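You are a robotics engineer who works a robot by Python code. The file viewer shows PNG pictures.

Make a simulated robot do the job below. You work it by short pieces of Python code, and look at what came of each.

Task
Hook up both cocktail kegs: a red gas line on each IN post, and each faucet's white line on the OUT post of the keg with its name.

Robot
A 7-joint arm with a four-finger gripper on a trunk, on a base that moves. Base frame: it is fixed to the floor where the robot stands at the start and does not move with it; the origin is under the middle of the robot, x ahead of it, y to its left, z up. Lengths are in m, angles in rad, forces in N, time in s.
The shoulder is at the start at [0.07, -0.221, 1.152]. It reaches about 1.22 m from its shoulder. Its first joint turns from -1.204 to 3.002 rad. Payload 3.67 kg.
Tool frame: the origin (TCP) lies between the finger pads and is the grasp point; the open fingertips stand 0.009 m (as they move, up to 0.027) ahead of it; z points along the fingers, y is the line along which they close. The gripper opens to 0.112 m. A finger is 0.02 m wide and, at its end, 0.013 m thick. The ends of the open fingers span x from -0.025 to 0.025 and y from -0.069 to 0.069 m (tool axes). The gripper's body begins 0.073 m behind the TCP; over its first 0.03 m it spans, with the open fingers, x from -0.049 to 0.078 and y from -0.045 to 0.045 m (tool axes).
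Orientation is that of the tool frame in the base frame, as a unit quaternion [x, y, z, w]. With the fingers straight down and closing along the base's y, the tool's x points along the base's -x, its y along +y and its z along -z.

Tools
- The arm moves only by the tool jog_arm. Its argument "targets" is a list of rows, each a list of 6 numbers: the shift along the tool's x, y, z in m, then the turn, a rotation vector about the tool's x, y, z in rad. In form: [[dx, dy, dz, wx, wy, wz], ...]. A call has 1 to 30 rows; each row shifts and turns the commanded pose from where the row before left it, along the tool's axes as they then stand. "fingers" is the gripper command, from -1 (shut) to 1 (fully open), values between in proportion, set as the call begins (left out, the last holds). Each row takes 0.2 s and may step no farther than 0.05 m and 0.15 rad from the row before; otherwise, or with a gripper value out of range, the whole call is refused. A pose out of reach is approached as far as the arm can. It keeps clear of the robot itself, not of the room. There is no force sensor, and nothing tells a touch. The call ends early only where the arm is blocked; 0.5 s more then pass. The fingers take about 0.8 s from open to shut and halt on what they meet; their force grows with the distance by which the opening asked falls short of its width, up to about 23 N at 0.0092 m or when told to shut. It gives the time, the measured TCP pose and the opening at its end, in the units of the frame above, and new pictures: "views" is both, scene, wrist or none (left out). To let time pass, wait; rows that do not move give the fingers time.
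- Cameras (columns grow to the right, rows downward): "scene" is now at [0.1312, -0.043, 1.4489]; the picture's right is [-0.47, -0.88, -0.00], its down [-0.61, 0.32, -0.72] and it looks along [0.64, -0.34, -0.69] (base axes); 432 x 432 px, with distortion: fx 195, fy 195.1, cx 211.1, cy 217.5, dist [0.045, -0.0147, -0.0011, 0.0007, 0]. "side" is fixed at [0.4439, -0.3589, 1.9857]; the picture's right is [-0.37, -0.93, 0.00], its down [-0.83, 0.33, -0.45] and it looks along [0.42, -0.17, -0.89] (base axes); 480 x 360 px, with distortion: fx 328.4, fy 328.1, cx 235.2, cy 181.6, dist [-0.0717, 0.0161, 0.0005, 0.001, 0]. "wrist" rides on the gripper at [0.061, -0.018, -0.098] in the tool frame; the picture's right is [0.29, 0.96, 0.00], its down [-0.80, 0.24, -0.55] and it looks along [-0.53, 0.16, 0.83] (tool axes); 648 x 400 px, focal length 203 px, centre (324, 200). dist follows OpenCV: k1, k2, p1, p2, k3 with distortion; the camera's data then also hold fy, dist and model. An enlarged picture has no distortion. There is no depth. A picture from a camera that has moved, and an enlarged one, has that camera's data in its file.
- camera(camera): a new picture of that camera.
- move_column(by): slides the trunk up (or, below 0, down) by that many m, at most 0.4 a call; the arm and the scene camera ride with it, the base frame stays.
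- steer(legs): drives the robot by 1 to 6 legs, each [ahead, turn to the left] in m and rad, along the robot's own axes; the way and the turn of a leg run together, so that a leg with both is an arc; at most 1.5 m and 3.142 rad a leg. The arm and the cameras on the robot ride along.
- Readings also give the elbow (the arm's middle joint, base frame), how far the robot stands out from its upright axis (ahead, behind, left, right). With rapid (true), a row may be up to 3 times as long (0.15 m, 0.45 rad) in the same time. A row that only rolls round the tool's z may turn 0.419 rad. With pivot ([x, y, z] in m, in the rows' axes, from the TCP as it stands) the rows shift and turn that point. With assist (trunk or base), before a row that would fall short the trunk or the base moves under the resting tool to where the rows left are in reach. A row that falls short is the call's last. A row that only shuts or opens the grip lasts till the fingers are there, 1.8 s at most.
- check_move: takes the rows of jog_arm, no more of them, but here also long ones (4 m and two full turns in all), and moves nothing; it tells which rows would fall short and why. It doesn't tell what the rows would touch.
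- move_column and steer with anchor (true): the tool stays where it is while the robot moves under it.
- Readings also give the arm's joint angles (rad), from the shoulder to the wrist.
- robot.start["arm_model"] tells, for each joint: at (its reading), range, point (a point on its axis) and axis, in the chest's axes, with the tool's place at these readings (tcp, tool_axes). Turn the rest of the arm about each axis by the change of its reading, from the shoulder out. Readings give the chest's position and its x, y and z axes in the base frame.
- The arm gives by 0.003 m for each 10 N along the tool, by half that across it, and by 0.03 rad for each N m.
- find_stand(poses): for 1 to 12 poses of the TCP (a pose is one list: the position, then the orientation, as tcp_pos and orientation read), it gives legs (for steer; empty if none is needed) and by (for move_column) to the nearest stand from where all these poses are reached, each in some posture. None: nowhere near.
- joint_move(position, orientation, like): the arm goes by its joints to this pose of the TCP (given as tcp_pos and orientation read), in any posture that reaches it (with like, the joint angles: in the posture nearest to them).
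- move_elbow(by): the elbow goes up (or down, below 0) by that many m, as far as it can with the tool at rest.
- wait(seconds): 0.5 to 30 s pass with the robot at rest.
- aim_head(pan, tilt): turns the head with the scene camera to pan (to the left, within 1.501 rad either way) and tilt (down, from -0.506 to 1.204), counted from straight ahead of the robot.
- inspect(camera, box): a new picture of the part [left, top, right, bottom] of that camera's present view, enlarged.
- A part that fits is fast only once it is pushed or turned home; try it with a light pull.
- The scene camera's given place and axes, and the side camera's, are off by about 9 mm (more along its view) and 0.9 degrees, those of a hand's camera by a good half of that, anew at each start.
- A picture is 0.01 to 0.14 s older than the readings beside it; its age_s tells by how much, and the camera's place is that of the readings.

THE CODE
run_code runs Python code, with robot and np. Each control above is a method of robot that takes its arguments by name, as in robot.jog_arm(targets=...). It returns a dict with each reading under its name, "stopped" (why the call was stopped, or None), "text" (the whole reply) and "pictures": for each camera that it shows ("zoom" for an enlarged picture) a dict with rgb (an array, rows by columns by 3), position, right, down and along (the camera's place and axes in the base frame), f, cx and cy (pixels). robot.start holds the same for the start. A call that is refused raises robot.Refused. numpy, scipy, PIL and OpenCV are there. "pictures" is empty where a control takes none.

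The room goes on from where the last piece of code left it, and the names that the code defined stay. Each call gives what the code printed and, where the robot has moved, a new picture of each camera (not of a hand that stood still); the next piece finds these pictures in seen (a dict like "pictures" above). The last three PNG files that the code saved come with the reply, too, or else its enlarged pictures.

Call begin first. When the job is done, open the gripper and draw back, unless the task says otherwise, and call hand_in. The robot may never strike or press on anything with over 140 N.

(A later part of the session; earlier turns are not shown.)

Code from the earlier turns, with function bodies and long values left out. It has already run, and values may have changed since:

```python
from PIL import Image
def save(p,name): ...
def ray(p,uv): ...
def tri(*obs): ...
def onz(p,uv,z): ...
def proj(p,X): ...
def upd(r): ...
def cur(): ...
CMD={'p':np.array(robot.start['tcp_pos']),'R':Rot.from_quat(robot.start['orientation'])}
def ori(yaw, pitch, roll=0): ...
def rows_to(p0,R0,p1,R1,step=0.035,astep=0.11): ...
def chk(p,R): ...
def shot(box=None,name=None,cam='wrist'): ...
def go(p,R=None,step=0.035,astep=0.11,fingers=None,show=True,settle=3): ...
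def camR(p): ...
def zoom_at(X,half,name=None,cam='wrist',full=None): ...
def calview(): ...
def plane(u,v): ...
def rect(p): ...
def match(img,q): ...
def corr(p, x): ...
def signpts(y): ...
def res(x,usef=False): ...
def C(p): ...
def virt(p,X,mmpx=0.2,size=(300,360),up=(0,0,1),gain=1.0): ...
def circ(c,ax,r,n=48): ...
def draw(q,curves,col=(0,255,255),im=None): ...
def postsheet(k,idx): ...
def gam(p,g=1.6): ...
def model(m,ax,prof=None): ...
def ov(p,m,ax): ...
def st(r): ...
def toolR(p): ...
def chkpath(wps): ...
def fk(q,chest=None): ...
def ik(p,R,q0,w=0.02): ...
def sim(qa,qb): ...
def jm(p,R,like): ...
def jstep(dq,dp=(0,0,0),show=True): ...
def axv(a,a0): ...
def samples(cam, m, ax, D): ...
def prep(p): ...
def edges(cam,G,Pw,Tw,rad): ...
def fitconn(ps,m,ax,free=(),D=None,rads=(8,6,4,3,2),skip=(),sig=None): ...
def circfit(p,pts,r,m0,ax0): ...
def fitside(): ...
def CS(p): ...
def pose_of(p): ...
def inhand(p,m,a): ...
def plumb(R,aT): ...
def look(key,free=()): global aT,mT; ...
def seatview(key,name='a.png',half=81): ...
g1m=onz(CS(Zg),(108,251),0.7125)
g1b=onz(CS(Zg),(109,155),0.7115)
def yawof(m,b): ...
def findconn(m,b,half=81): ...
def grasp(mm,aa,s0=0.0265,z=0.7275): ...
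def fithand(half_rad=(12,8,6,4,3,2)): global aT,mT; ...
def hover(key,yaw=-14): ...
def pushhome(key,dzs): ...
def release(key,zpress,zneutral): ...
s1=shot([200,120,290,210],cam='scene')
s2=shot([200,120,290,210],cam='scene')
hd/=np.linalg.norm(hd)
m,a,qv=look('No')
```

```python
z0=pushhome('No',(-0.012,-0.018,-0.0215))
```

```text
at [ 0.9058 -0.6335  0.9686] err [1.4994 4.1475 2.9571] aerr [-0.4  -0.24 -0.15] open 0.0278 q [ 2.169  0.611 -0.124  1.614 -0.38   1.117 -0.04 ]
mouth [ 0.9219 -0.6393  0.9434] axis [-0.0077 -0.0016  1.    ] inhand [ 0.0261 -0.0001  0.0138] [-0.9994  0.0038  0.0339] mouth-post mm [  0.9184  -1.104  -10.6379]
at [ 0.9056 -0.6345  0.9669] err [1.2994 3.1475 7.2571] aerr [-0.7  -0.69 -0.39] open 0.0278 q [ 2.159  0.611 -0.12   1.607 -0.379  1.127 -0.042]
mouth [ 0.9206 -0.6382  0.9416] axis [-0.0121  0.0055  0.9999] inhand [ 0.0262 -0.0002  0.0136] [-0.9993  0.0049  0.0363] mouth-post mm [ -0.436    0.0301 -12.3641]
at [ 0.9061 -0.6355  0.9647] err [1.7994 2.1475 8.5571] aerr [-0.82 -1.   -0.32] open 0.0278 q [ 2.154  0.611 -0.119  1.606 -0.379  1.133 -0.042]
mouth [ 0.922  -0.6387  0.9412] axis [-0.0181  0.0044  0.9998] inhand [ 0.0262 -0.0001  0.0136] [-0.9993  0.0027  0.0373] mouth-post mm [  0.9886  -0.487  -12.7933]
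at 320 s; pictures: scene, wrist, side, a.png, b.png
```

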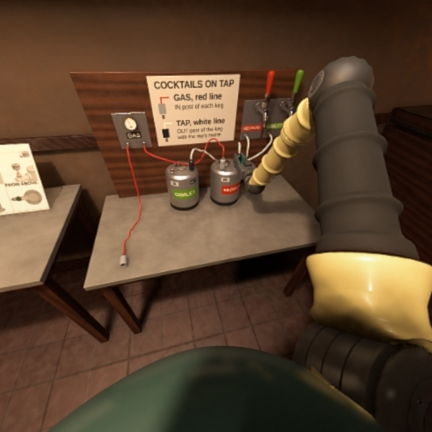

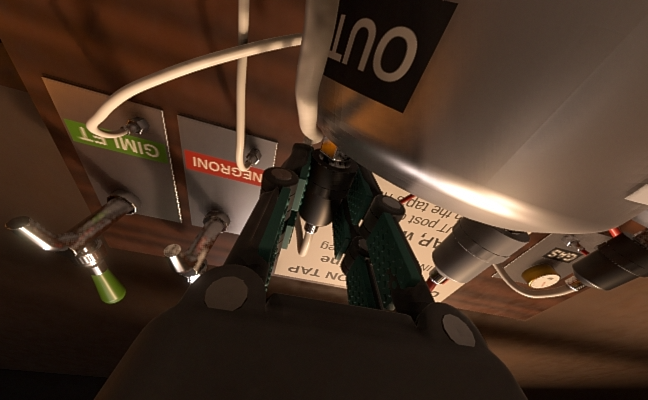

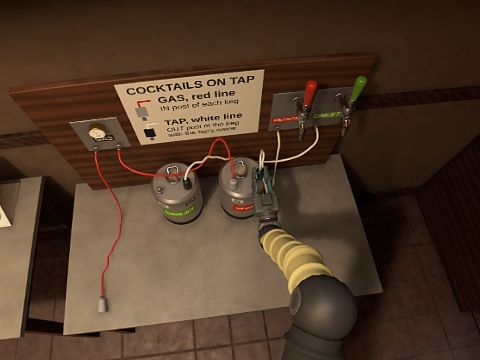

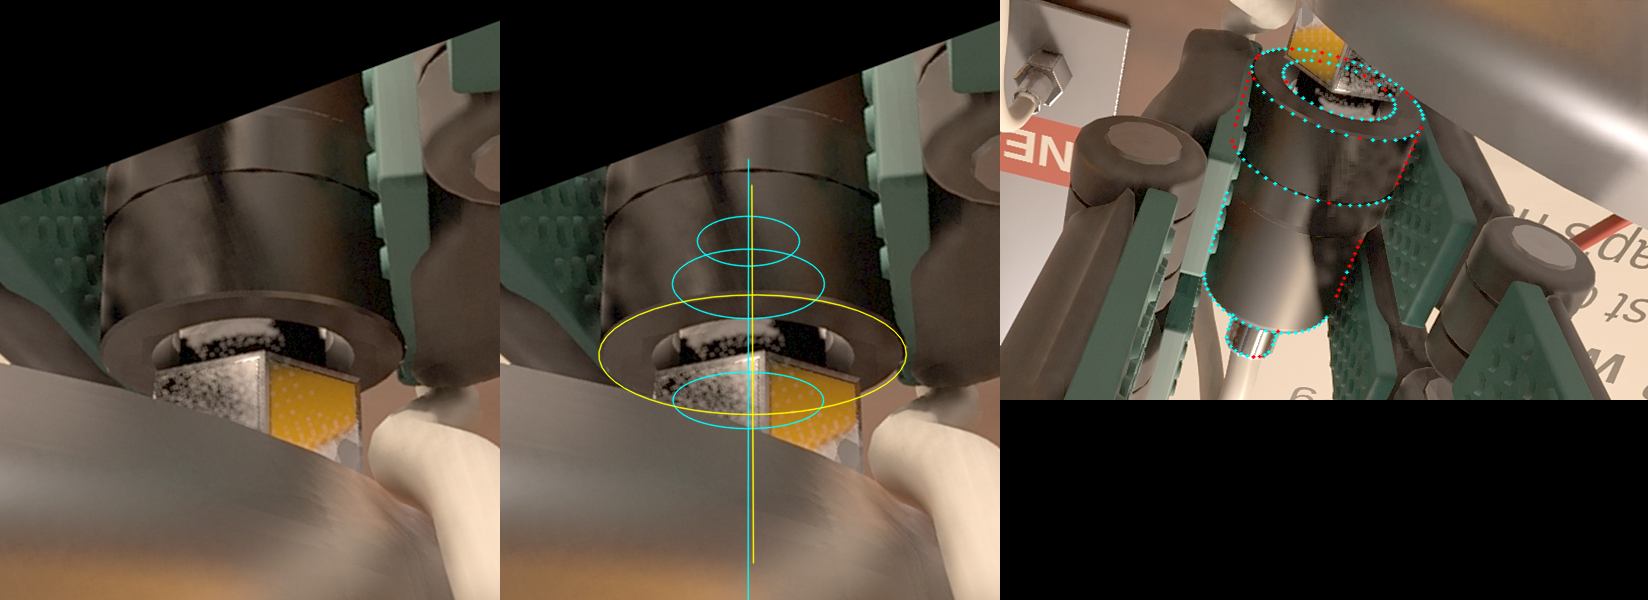

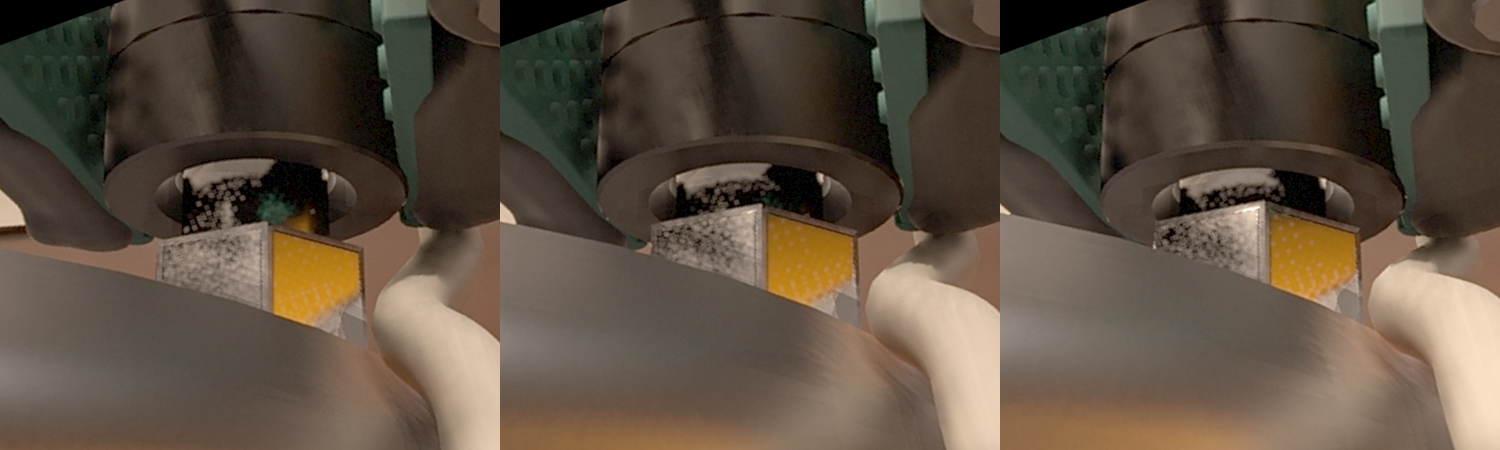

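```python
z1=pushhome('No',(-0.0025,))
```

```text
at [ 0.9056 -0.6344  0.9633] err [1.2994 3.2475 9.6571] aerr [-0.8  -0.84 -0.15] open 0.0278 q [ 2.149  0.611 -0.117  1.602 -0.379  1.134 -0.04 ]
mouth [ 0.9208 -0.6376  0.936 ] axis [-0.0154  0.0002  0.9999] inhand [0.0271 0.     0.0125] [-0.9993 -0.0018  0.0362] mouth-post mm [ -0.2489   0.6336 -18.037 ]
at 321 s; pictures: scene, wrist, side, a.png, b.png
```

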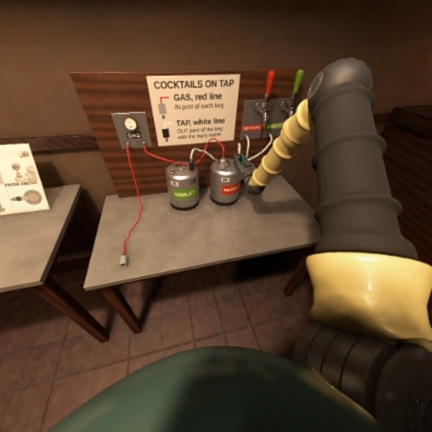

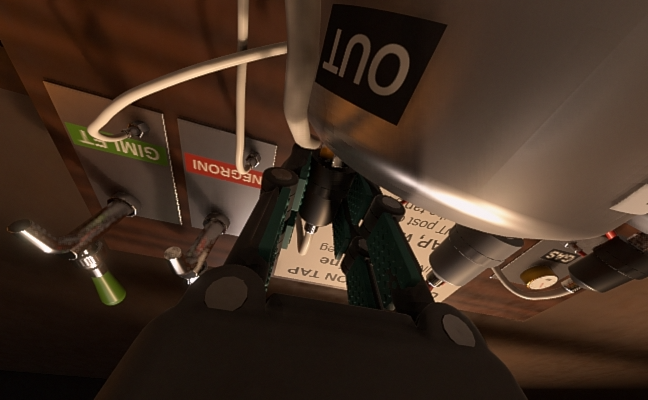

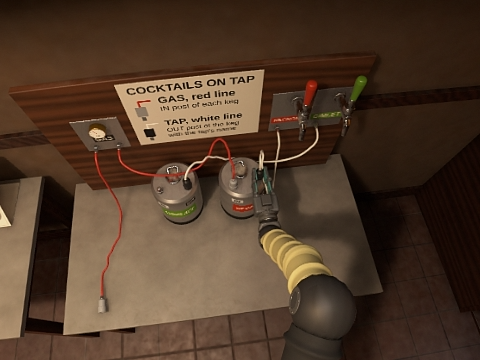

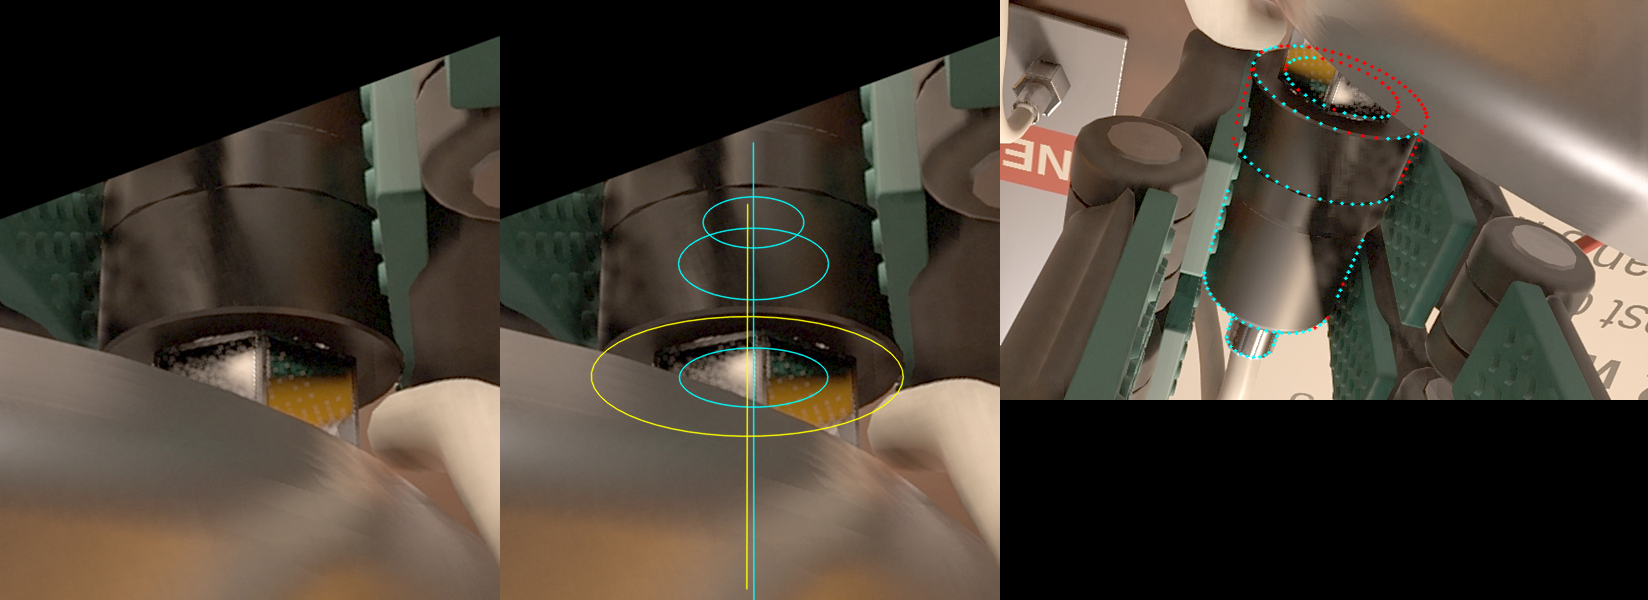

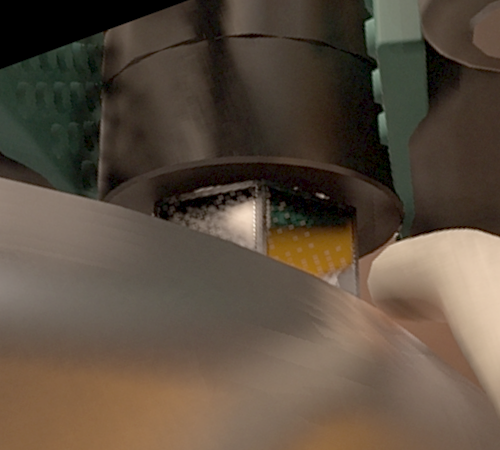

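```python
go([*CMD['p'][:2],0.968],step=0.002,settle=3); upd(robot.wait(seconds=0.7))
m,a,qv=look('No'); Image.fromarray(qv['rgb']).save('c.png')
release('No',0.957,0.963)
s_=shot([160,110,360,260],'b.png',cam='side')
```

```text
at [ 0.906  -0.6347  0.9638] err [ 1.6994  2.9475 -4.2   ] aerr [-0.16  0.46  0.03] open 0.0278 q [ 2.169  0.609 -0.126  1.616 -0.38   1.107 -0.038]
mouth [ 0.9215 -0.6387  0.9371] axis [-0.0028 -0.0119  0.9999] inhand [0.0263 0.0003 0.014 ] [-0.9996 -0.0059  0.0264] mouth-post mm [  0.5397  -0.459  -16.8903]
at [ 0.9057 -0.6345  0.9636] err [1.3994 3.1475 6.6   ] aerr [-0.5  -0.39 -0.07] open 0.0278 q [ 2.154  0.609 -0.12   1.607 -0.379  1.124 -0.038]
at [ 0.9058 -0.6346  0.9637] err [1.4994 3.0475 0.7   ] aerr [-0.48 -0.23 -0.23] open 0.0278 q [ 2.161  0.609 -0.122  1.611 -0.379  1.119 -0.038]
0.0555
at [ 0.8575 -0.6229  0.9672] err [1.6823 2.6496 0.2   ] aerr [-0.17  0.38  0.02] open 0.0555 q [ 2.238  0.632 -0.166  1.751 -0.394  1.183 -0.075]
at [ 0.8182 -0.6123  1.0016] err [ 1.1687  3.5713 -0.4   ] aerr [-0.08  0.37 -0.06] open 0.0555 q [ 2.358  0.63  -0.232  1.878 -0.403  1.208 -0.098]
at 333 s; pictures: scene, wrist, side, c.png, a.png, b.png
```

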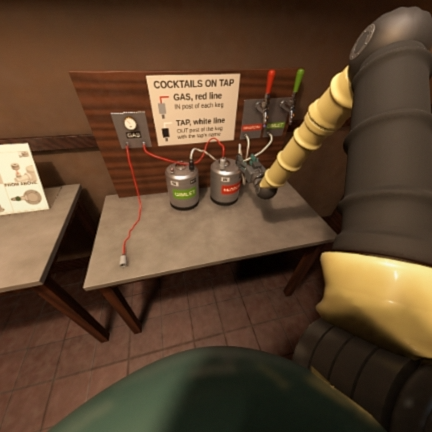

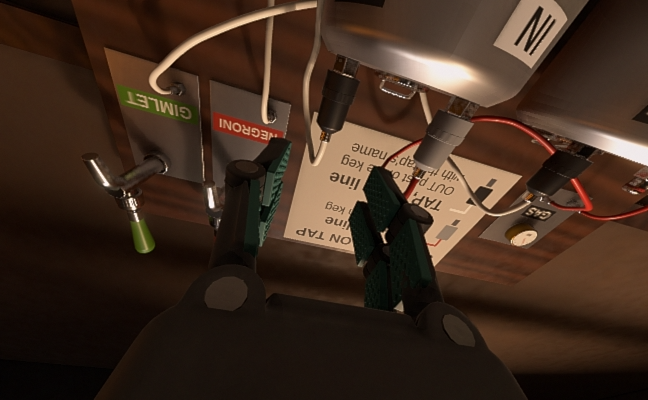

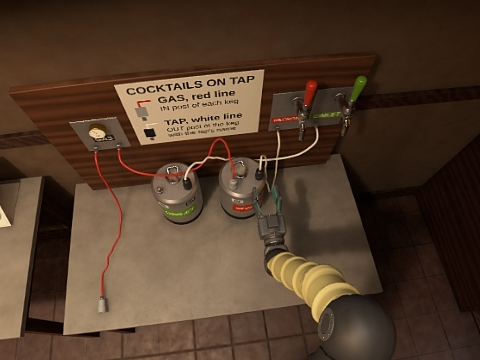

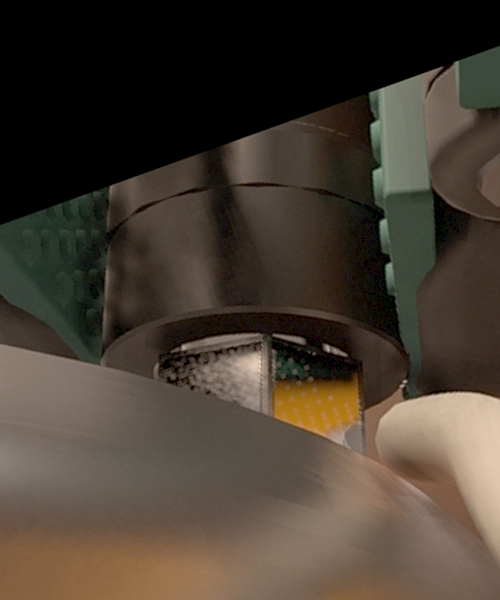

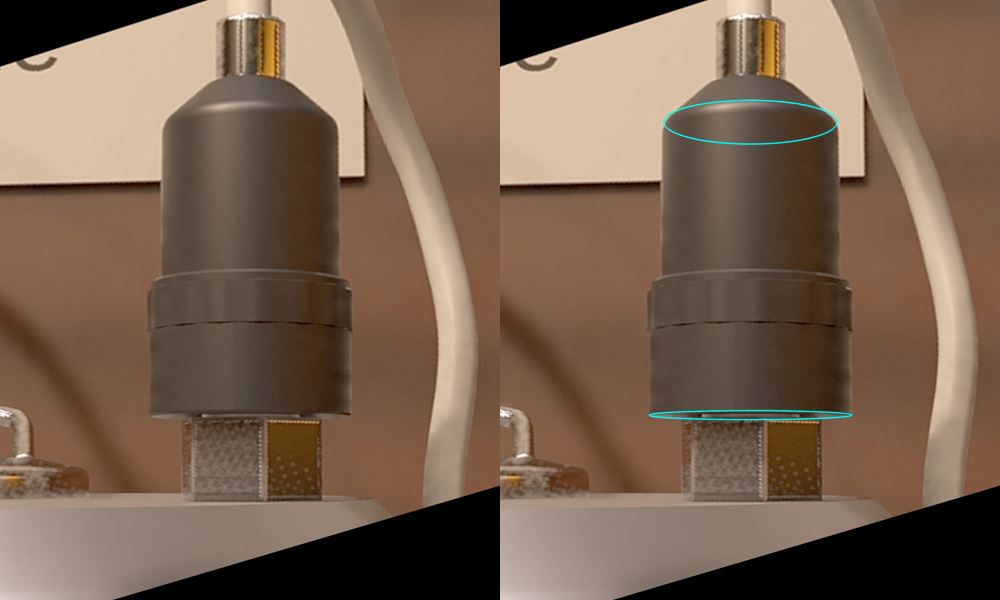

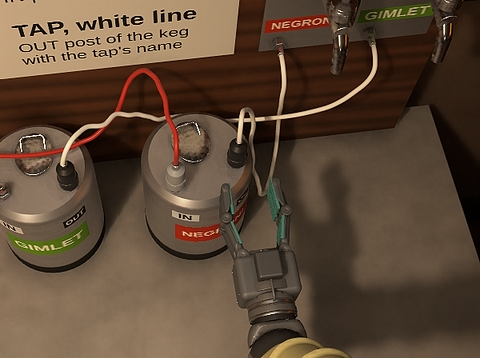

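```python
go([0.76,-0.58,1.03],ori(-14,85),fingers=0.3)
go([0.78,-0.28,1.02],ori(-8,70))
go([0.74,-0.20,0.93],ori(0,30),astep=0.08)
go([0.72,-0.11,0.84],ori(-9,0),astep=0.08)
gp=g1m+0.024*(g1b-g1m)/np.linalg.norm(g1b-g1m)
go([gp[0],gp[1],0.80],ori(-11,0))
go([gp[0],gp[1],0.76],step=0.012,settle=4); upd(robot.wait(seconds=1.5))
mm,aa=findconn(g1m-[0.002,0,0],g1b-[0.002,0,0])
```

```text
at [ 0.7603 -0.5776  1.0304] err [0.3 2.4 0.4] aerr [-0.34  0.27 -0.05] open 0.0724 q [ 2.525  0.569 -0.326  2.073 -0.365  1.136 -0.126]
at [ 0.7813 -0.2747  1.0173] err [ 1.3  5.3 -2.7] aerr [-0.13  0.43 -0.37] open 0.0724 q [ 2.491  0.173  0.049  2.222  0.162  0.97  -0.227]
at [ 0.7409 -0.1979  0.9296] err [ 0.9  2.1 -0.4] aerr [-0.19  0.45 -0.17] open 0.0724 q [ 2.499 -0.014  0.045  2.1    0.337  0.124 -0.302]
at [ 0.7219 -0.1086  0.8389] err [ 1.9  1.4 -1.1] aerr [-0.32  0.26 -0.18] open 0.0724 q [ 2.309 -0.271 -0.003  1.829  0.38  -0.496  0.023]
at [0.7505 0.0548 0.7962] err [ 1.8686  1.7247 -3.8   ] aerr [-0.07  0.47  0.22] open 0.0724 q [ 2.176 -0.298  0.237  1.6   -0.056 -0.553  0.618]
at [0.7509 0.0537 0.7559] err [ 2.2686  0.6247 -4.1   ] aerr [-0.07  0.47  0.22] open 0.0724 q [ 2.105 -0.283  0.246  1.58  -0.141 -0.515  0.681]
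mouth [0.7216 0.0589 0.714 ] axis [ 0.9837 -0.1799 -0.0019] yaw -10.364936525403289
at 348 s; pictures: scene, wrist, side, a.png
```

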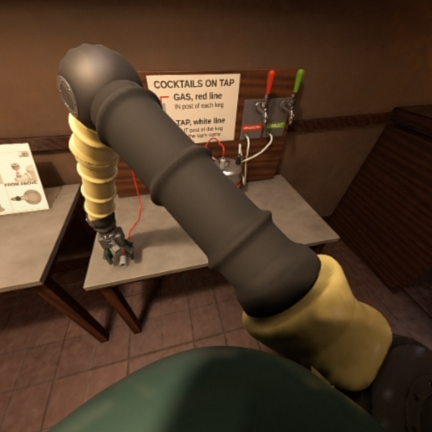

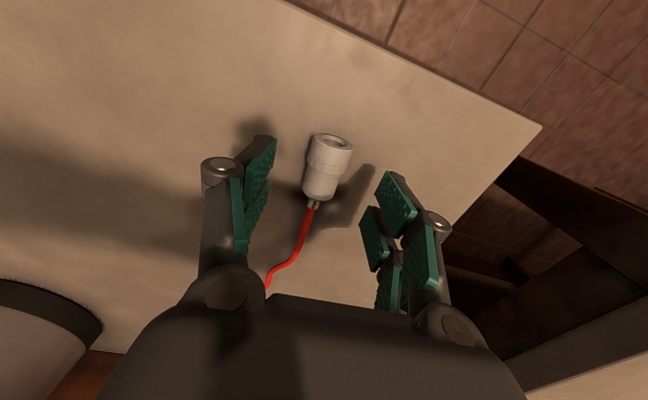

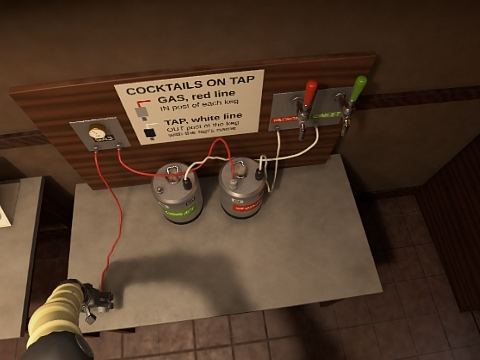

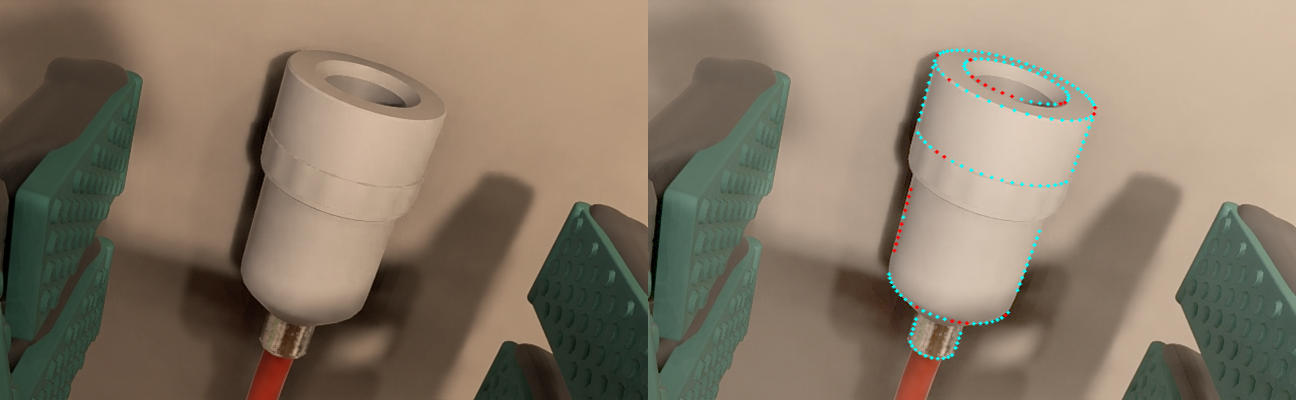

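```python
grasp(mm,aa,s0=0.0275,z=0.731)
go(CMD['p']+[0.02,0,0.08],step=0.015)
go([0.75,-0.09,0.86],ori(-7,0),step=0.02)
go([0.77,-0.17,0.93],ori(0,30),step=0.02,astep=0.06)
go([0.82,-0.19,1.08],ori(-5,65),step=0.02,astep=0.06)
go([0.88,-0.21,1.12],ori(-14,90),step=0.02,astep=0.06)
```

```text
at [0.7506 0.0546 0.7414] err [ 1.9863  0.6646 -3.6   ] aerr [0.04 0.46 0.04] open 0.0614 q [ 2.08  -0.288  0.239  1.564 -0.145 -0.506  0.675]
at [0.7492 0.0554 0.7299] err [ 1.9767  1.9298 -1.1   ] aerr [0.04 0.46 0.04] open 0.0614 q [ 2.059 -0.295  0.232  1.557 -0.145 -0.494  0.677]
0.0276 [0.7495, 0.0552, 0.7303]
at [0.7692 0.0526 0.8088] err [ 1.9767 -0.8702 -2.2   ] aerr [0.05 0.57 0.04] open 0.0276 q [ 2.166 -0.257  0.267  1.557 -0.14  -0.604  0.656]
at [ 0.7546 -0.0894  0.8583] err [ 4.6  0.6 -1.7] aerr [-0.42  0.6  -0.11] open 0.0276 q [ 2.279 -0.061  0.204  1.731 -0.223 -0.574  0.492]
at [ 0.773  -0.171   0.9276] err [ 3.  -1.  -2.4] aerr [-0.33  0.45 -0.09] open 0.0276 q [ 2.463 -0.127  0.019  2.014 -0.328  0.073  0.452]
at [ 0.8248 -0.1866  1.0782] err [ 4.8  3.4 -1.8] aerr [-0.25  0.53 -0.34] open 0.0276 q [ 2.599 -0.082  0.061  2.11   0.262  0.646 -0.099]
at [ 0.886  -0.2101  1.1171] err [ 6.  -0.1 -2.9] aerr [-0.05  0.25 -0.38] open 0.0276 q [ 2.456 -0.169  0.014  1.995  0.412  1.103 -0.068]
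at 366 s; pictures: scene, wrist, side
```

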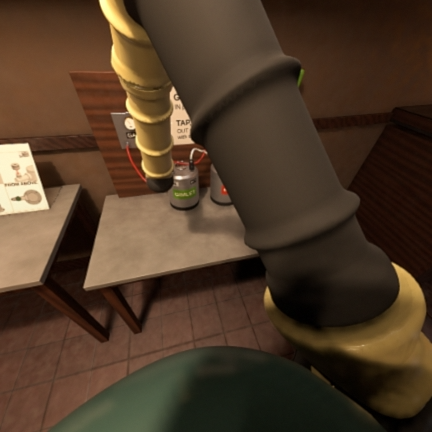

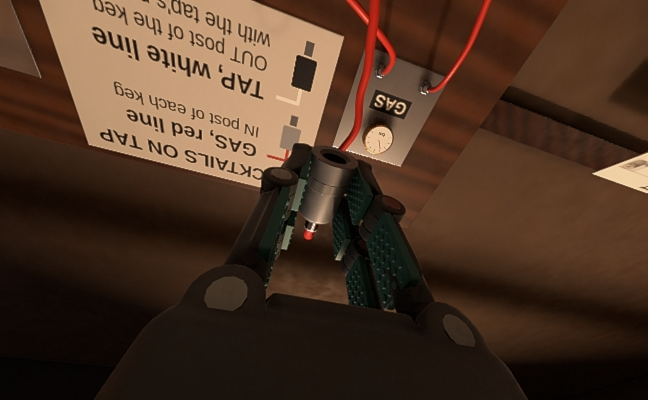

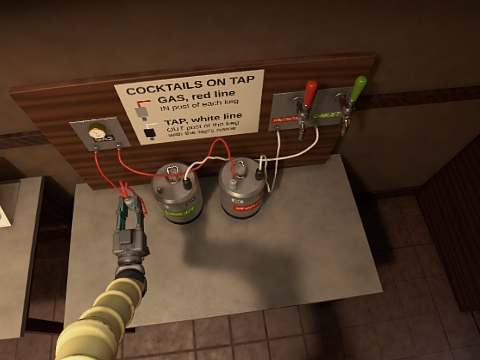

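```python
go([0.97,-0.23,1.13],ori(-8,90),step=0.015)
go([0.982,-0.288,1.09],step=0.012); upd(robot.wait(seconds=1.0))
fithand()
m,a,qv=hover('Gi',yaw=-8)
s_=shot([90,120,230,225],'c.png',cam='side')
```

```text
at [ 0.9749 -0.2279  1.1243] err [ 4.9  2.1 -5.7] aerr [-0.21  0.5  -0.19] open 0.0276 q [ 2.374 -0.087 -0.028  1.778  0.225  0.963 -0.052]
at [ 0.9849 -0.2872  1.0878] err [ 2.9  0.8 -2.2] aerr [-0.21  0.42 -0.35] open 0.0276 q [ 2.302 -0.009 -0.072  1.747  0.12   1.004 -0.012]
[ 0.0276 -0.0003  0.0154] [-0.9997  0.0134  0.0184]
at [ 0.9903 -0.2905  1.0157] err [ 3.2133  0.7869 -3.6207] aerr [-0.42  0.49 -0.2 ] open 0.0276 q [ 2.173  0.005 -0.066  1.696  0.113  1.101  0.005]
at [ 0.9883 -0.291   0.9878] err [ 3.3133  0.8378 -3.6207] aerr [-0.42  0.41 -0.19] open 0.0276 q [ 2.131  0.007 -0.065  1.684  0.113  1.133  0.007]
mouth [ 1.0051 -0.2924  0.9607] axis [0.0093 0.0067 0.9999] inhand [ 0.0275 -0.0002  0.0155] [-0.9997  0.0118  0.0204] mouth-post mm [2.2149 1.0216 6.7297]
at 377 s; pictures: scene, wrist, side, b.png, a.png, c.png
```

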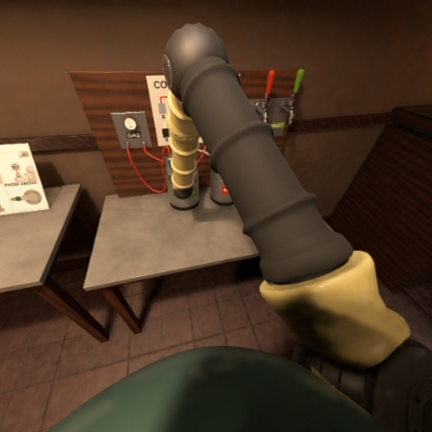

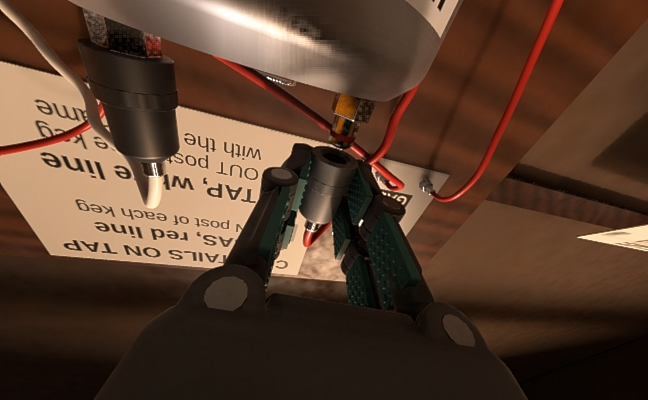

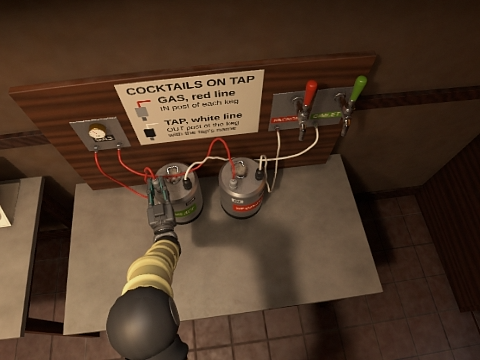

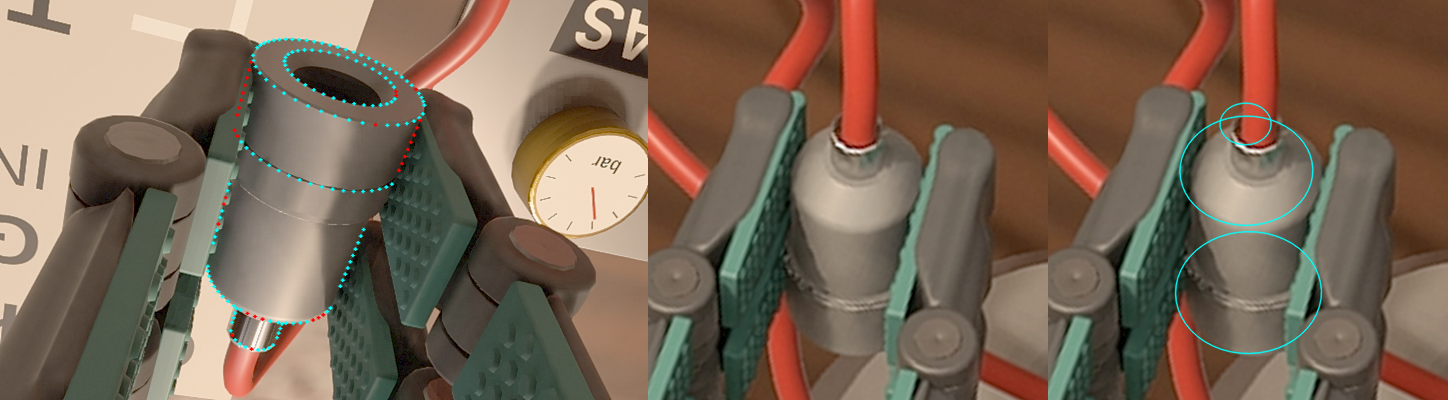

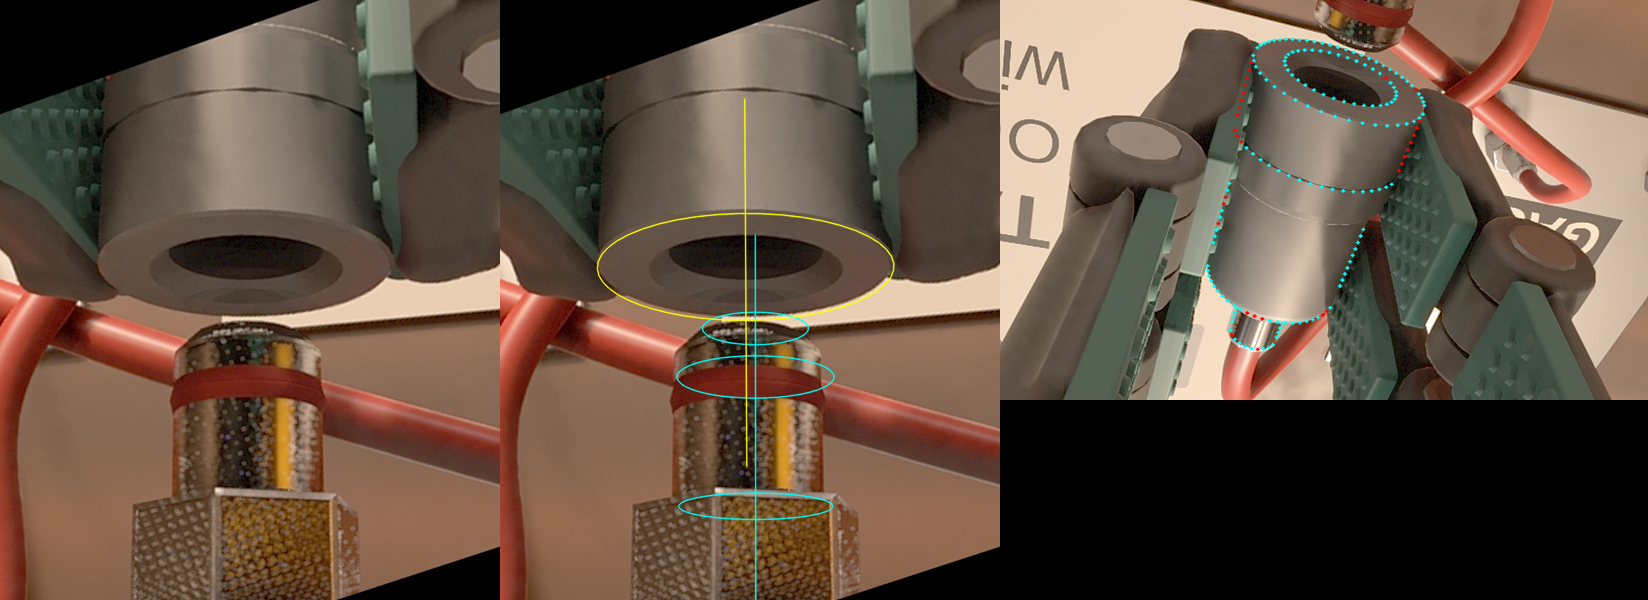

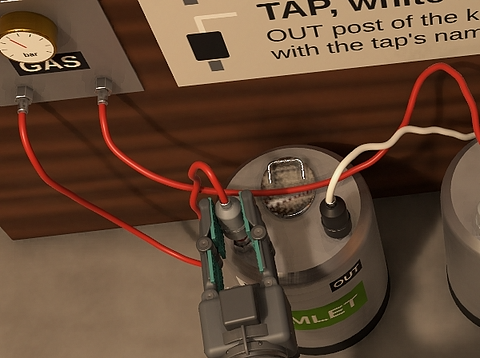

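```python
hd=qv['along'].copy(); hd[2]=0; hd/=np.linalg.norm(hd)
go(CMD['p']+0.0002*qv['right']-0.0016*hd-[0,0,0.003],step=0.002,settle=3)
go(CMD['p']-[0,0,0.008],step=0.002,settle=4); upd(robot.wait(seconds=0.5))
m,a,qv=look('Gi')
```

```text
at [ 0.986  -0.2919  0.9841] err [ 2.6082  0.1746 -4.3207] aerr [-0.42  0.41 -0.19] open 0.0276 q [ 2.128  0.009 -0.066  1.689  0.112  1.141  0.009]
at [ 0.986  -0.2912  0.9773] err [ 2.6082  0.8746 -3.1207] aerr [-0.42  0.49 -0.2 ] open 0.0276 q [ 2.114  0.007 -0.065  1.684  0.113  1.15   0.009]
mouth [ 1.0024 -0.2932  0.9498] axis [0.0094 0.0047 0.9999] inhand [ 0.0276 -0.0002  0.0153] [-0.9997  0.011   0.0215] mouth-post mm [-0.4571  0.2092 -4.1719]
at 381 s; pictures: scene, wrist, side, a.png
```

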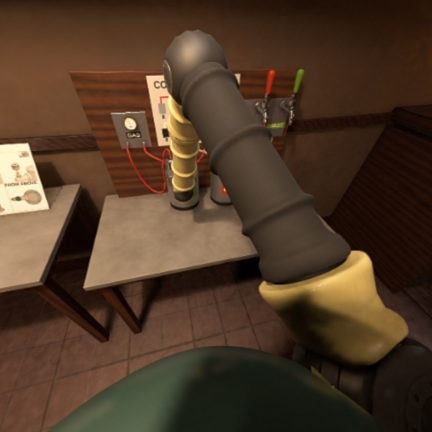

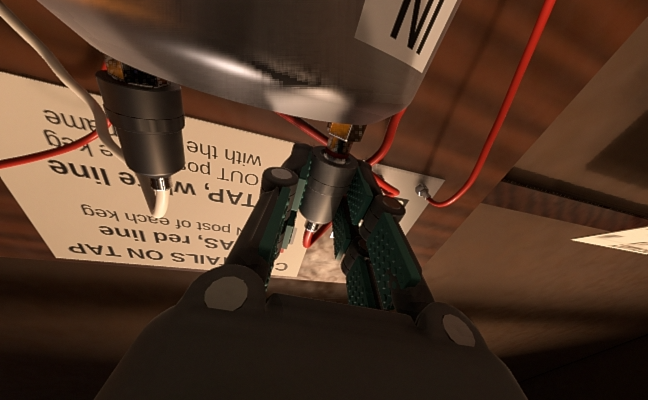

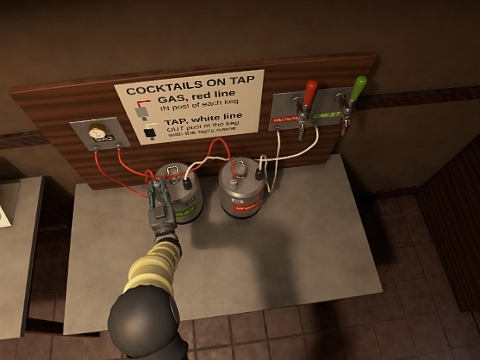

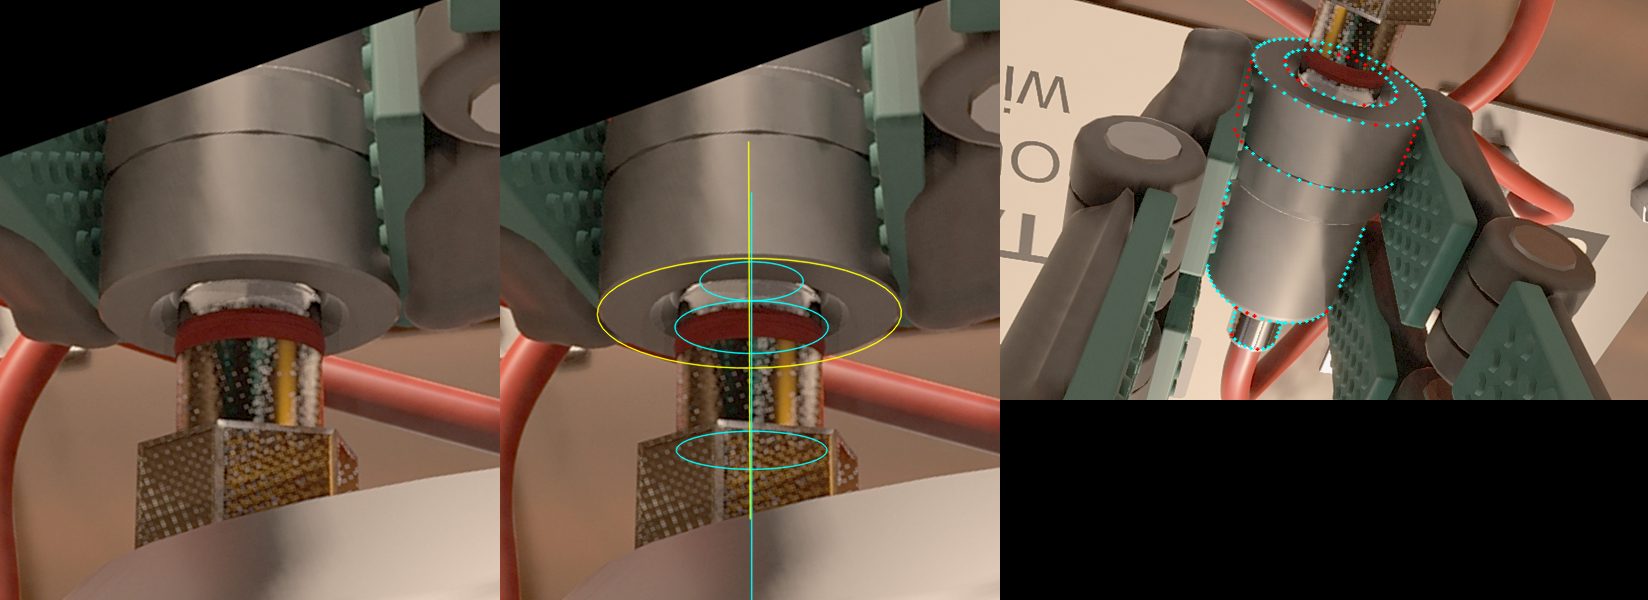

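```python
z0=pushhome('Gi',(-0.013,-0.018,-0.0215))
```

```text
at [ 0.9871 -0.2906  0.9703] err [3.7082 1.4746 2.8793] aerr [-0.39 -0.25  0.05] open 0.0276 q [ 2.093  0.009 -0.065  1.67   0.112  1.168  0.01 ]
mouth [ 1.0035 -0.2923  0.9425] axis [-0.0047  0.0027  1.    ] inhand [ 0.0275 -0.0002  0.0156] [-0.9997  0.0112  0.0195] mouth-post mm [  0.6287   1.1068 -11.5195]
at [ 0.9865 -0.2902  0.9678] err [3.1082 1.8746 5.3793] aerr [-0.5  -0.65 -0.2 ] open 0.0276 q [ 2.086  0.009 -0.065  1.667  0.113  1.176  0.012]
mouth [ 1.0044 -0.2926  0.9405] axis [-0.0114  0.0052  0.9999] inhand [ 0.0274 -0.0001  0.0158] [-0.9998  0.0103  0.0178] mouth-post mm [  1.5606   0.7771 -13.5144]
at [ 0.9867 -0.2904  0.9627] err [3.3082 1.6746 3.7793] aerr [-0.47 -0.32 -0.36] open 0.0276 q [ 2.082  0.009 -0.065  1.663  0.113  1.173  0.01 ]
mouth [ 1.0036 -0.2916  0.9371] axis [-0.0037  0.003   1.    ] inhand [ 0.0275 -0.0002  0.0155] [-0.9997  0.0095  0.0207] mouth-post mm [  0.7457   1.8032 -16.8638]
at 387 s; pictures: scene, wrist, side, a.png, b.png
```

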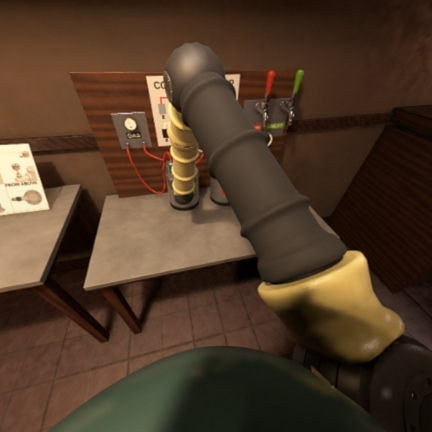

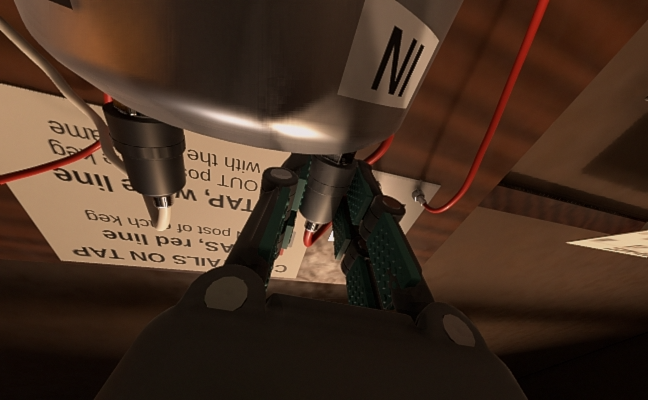

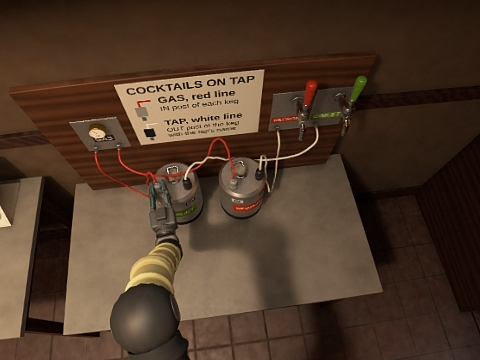

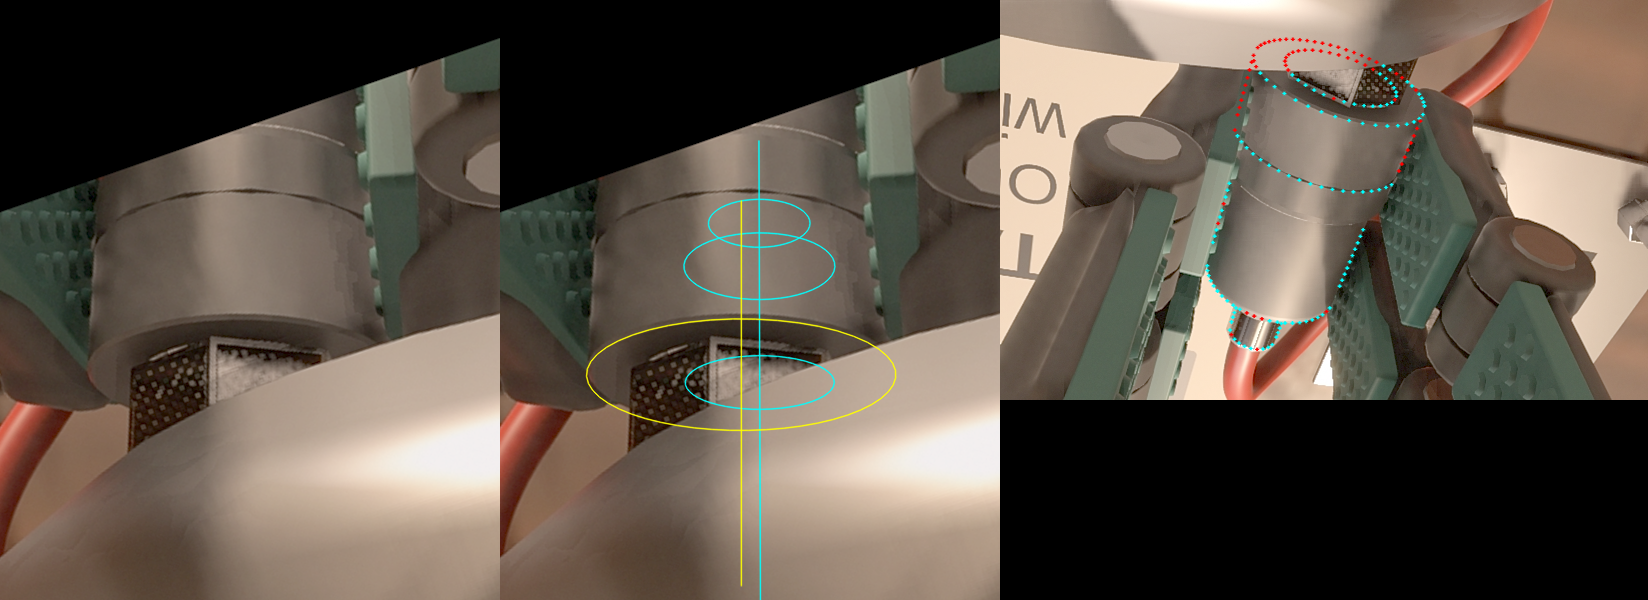

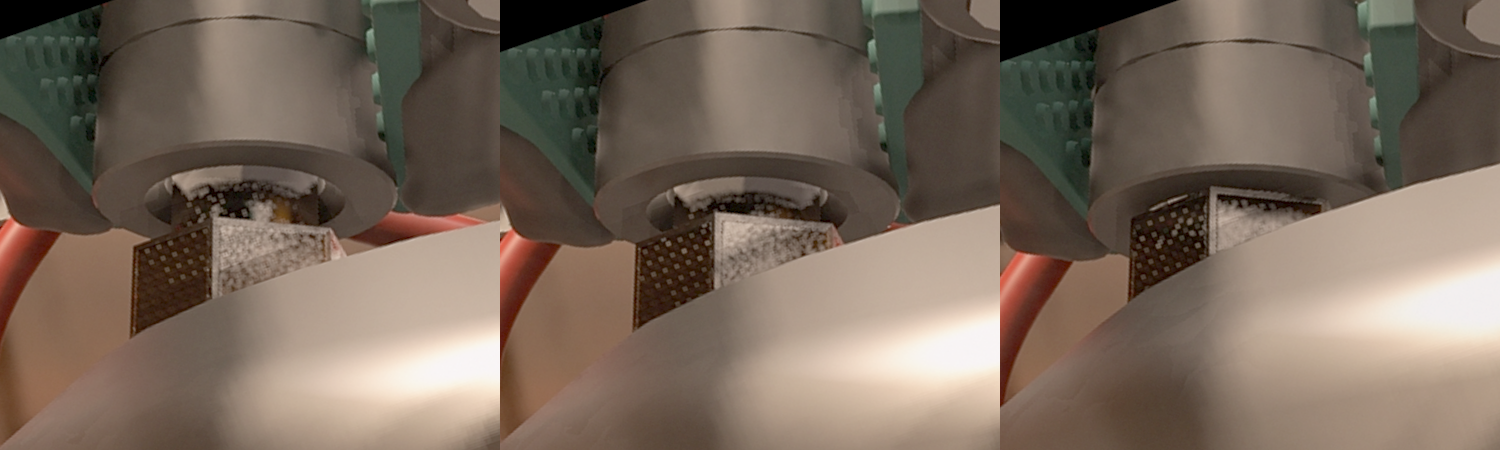

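```python
go([*CMD['p'][:2],0.9575],step=0.002,settle=2)
go([*CMD['p'][:2],0.9695],step=0.002,settle=3); upd(robot.wait(seconds=0.7))
m,a,qv=look('Gi'); Image.fromarray(qv['rgb']).save('c.png')
release('Gi',0.9585,0.9645)
s_=shot([80,110,300,275],'b.png',cam='side')
```

```text
at [ 0.9867 -0.2904  0.9626] err [3.3082 1.6746 5.1   ] aerr [-0.58 -0.64 -0.28] open 0.0276 q [ 2.08   0.009 -0.065  1.663  0.113  1.176  0.01 ]
at [ 0.9871 -0.2905  0.963 ] err [ 3.7082  1.5746 -6.5   ] aerr [-0.33  0.64 -0.11] open 0.0276 q [ 2.094  0.009 -0.063  1.674  0.113  1.155  0.009]
mouth [ 1.0036 -0.2922  0.9357] axis [ 0.0187 -0.0001  0.9998] inhand [ 0.0275 -0.0002  0.0153] [-0.9996  0.0097  0.0247] mouth-post mm [  0.7613   1.2429 -18.2673]
at [ 0.9867 -0.2904  0.9627] err [3.3082 1.6746 4.2   ] aerr [-0.48 -0.48 -0.36] open 0.0276 q [ 2.082  0.009 -0.063  1.665  0.115  1.175  0.009]
at [ 0.9869 -0.2904  0.9628] err [ 3.5082  1.6746 -1.7   ] aerr [-0.45  0.   -0.2 ] open 0.0276 q [ 2.087  0.009 -0.063  1.669  0.115  1.168  0.009]
0.0555
at [ 0.9386 -0.2821  0.965 ] err [ 4.7124  3.011  -3.5   ] aerr [-0.25  0.56 -0.35] open 0.0555 q [ 2.135  0.002 -0.056  1.805  0.119  1.248  0.016]
at [ 0.8963 -0.2783  0.999 ] err [ 2.0158  1.2401 -3.    ] aerr [-0.18  0.47 -0.11] open 0.0555 q [ 2.227 -0.012 -0.058  1.934  0.122  1.283  0.026]
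at 399 s; pictures: scene, wrist, side, c.png, a.png, b.png
```

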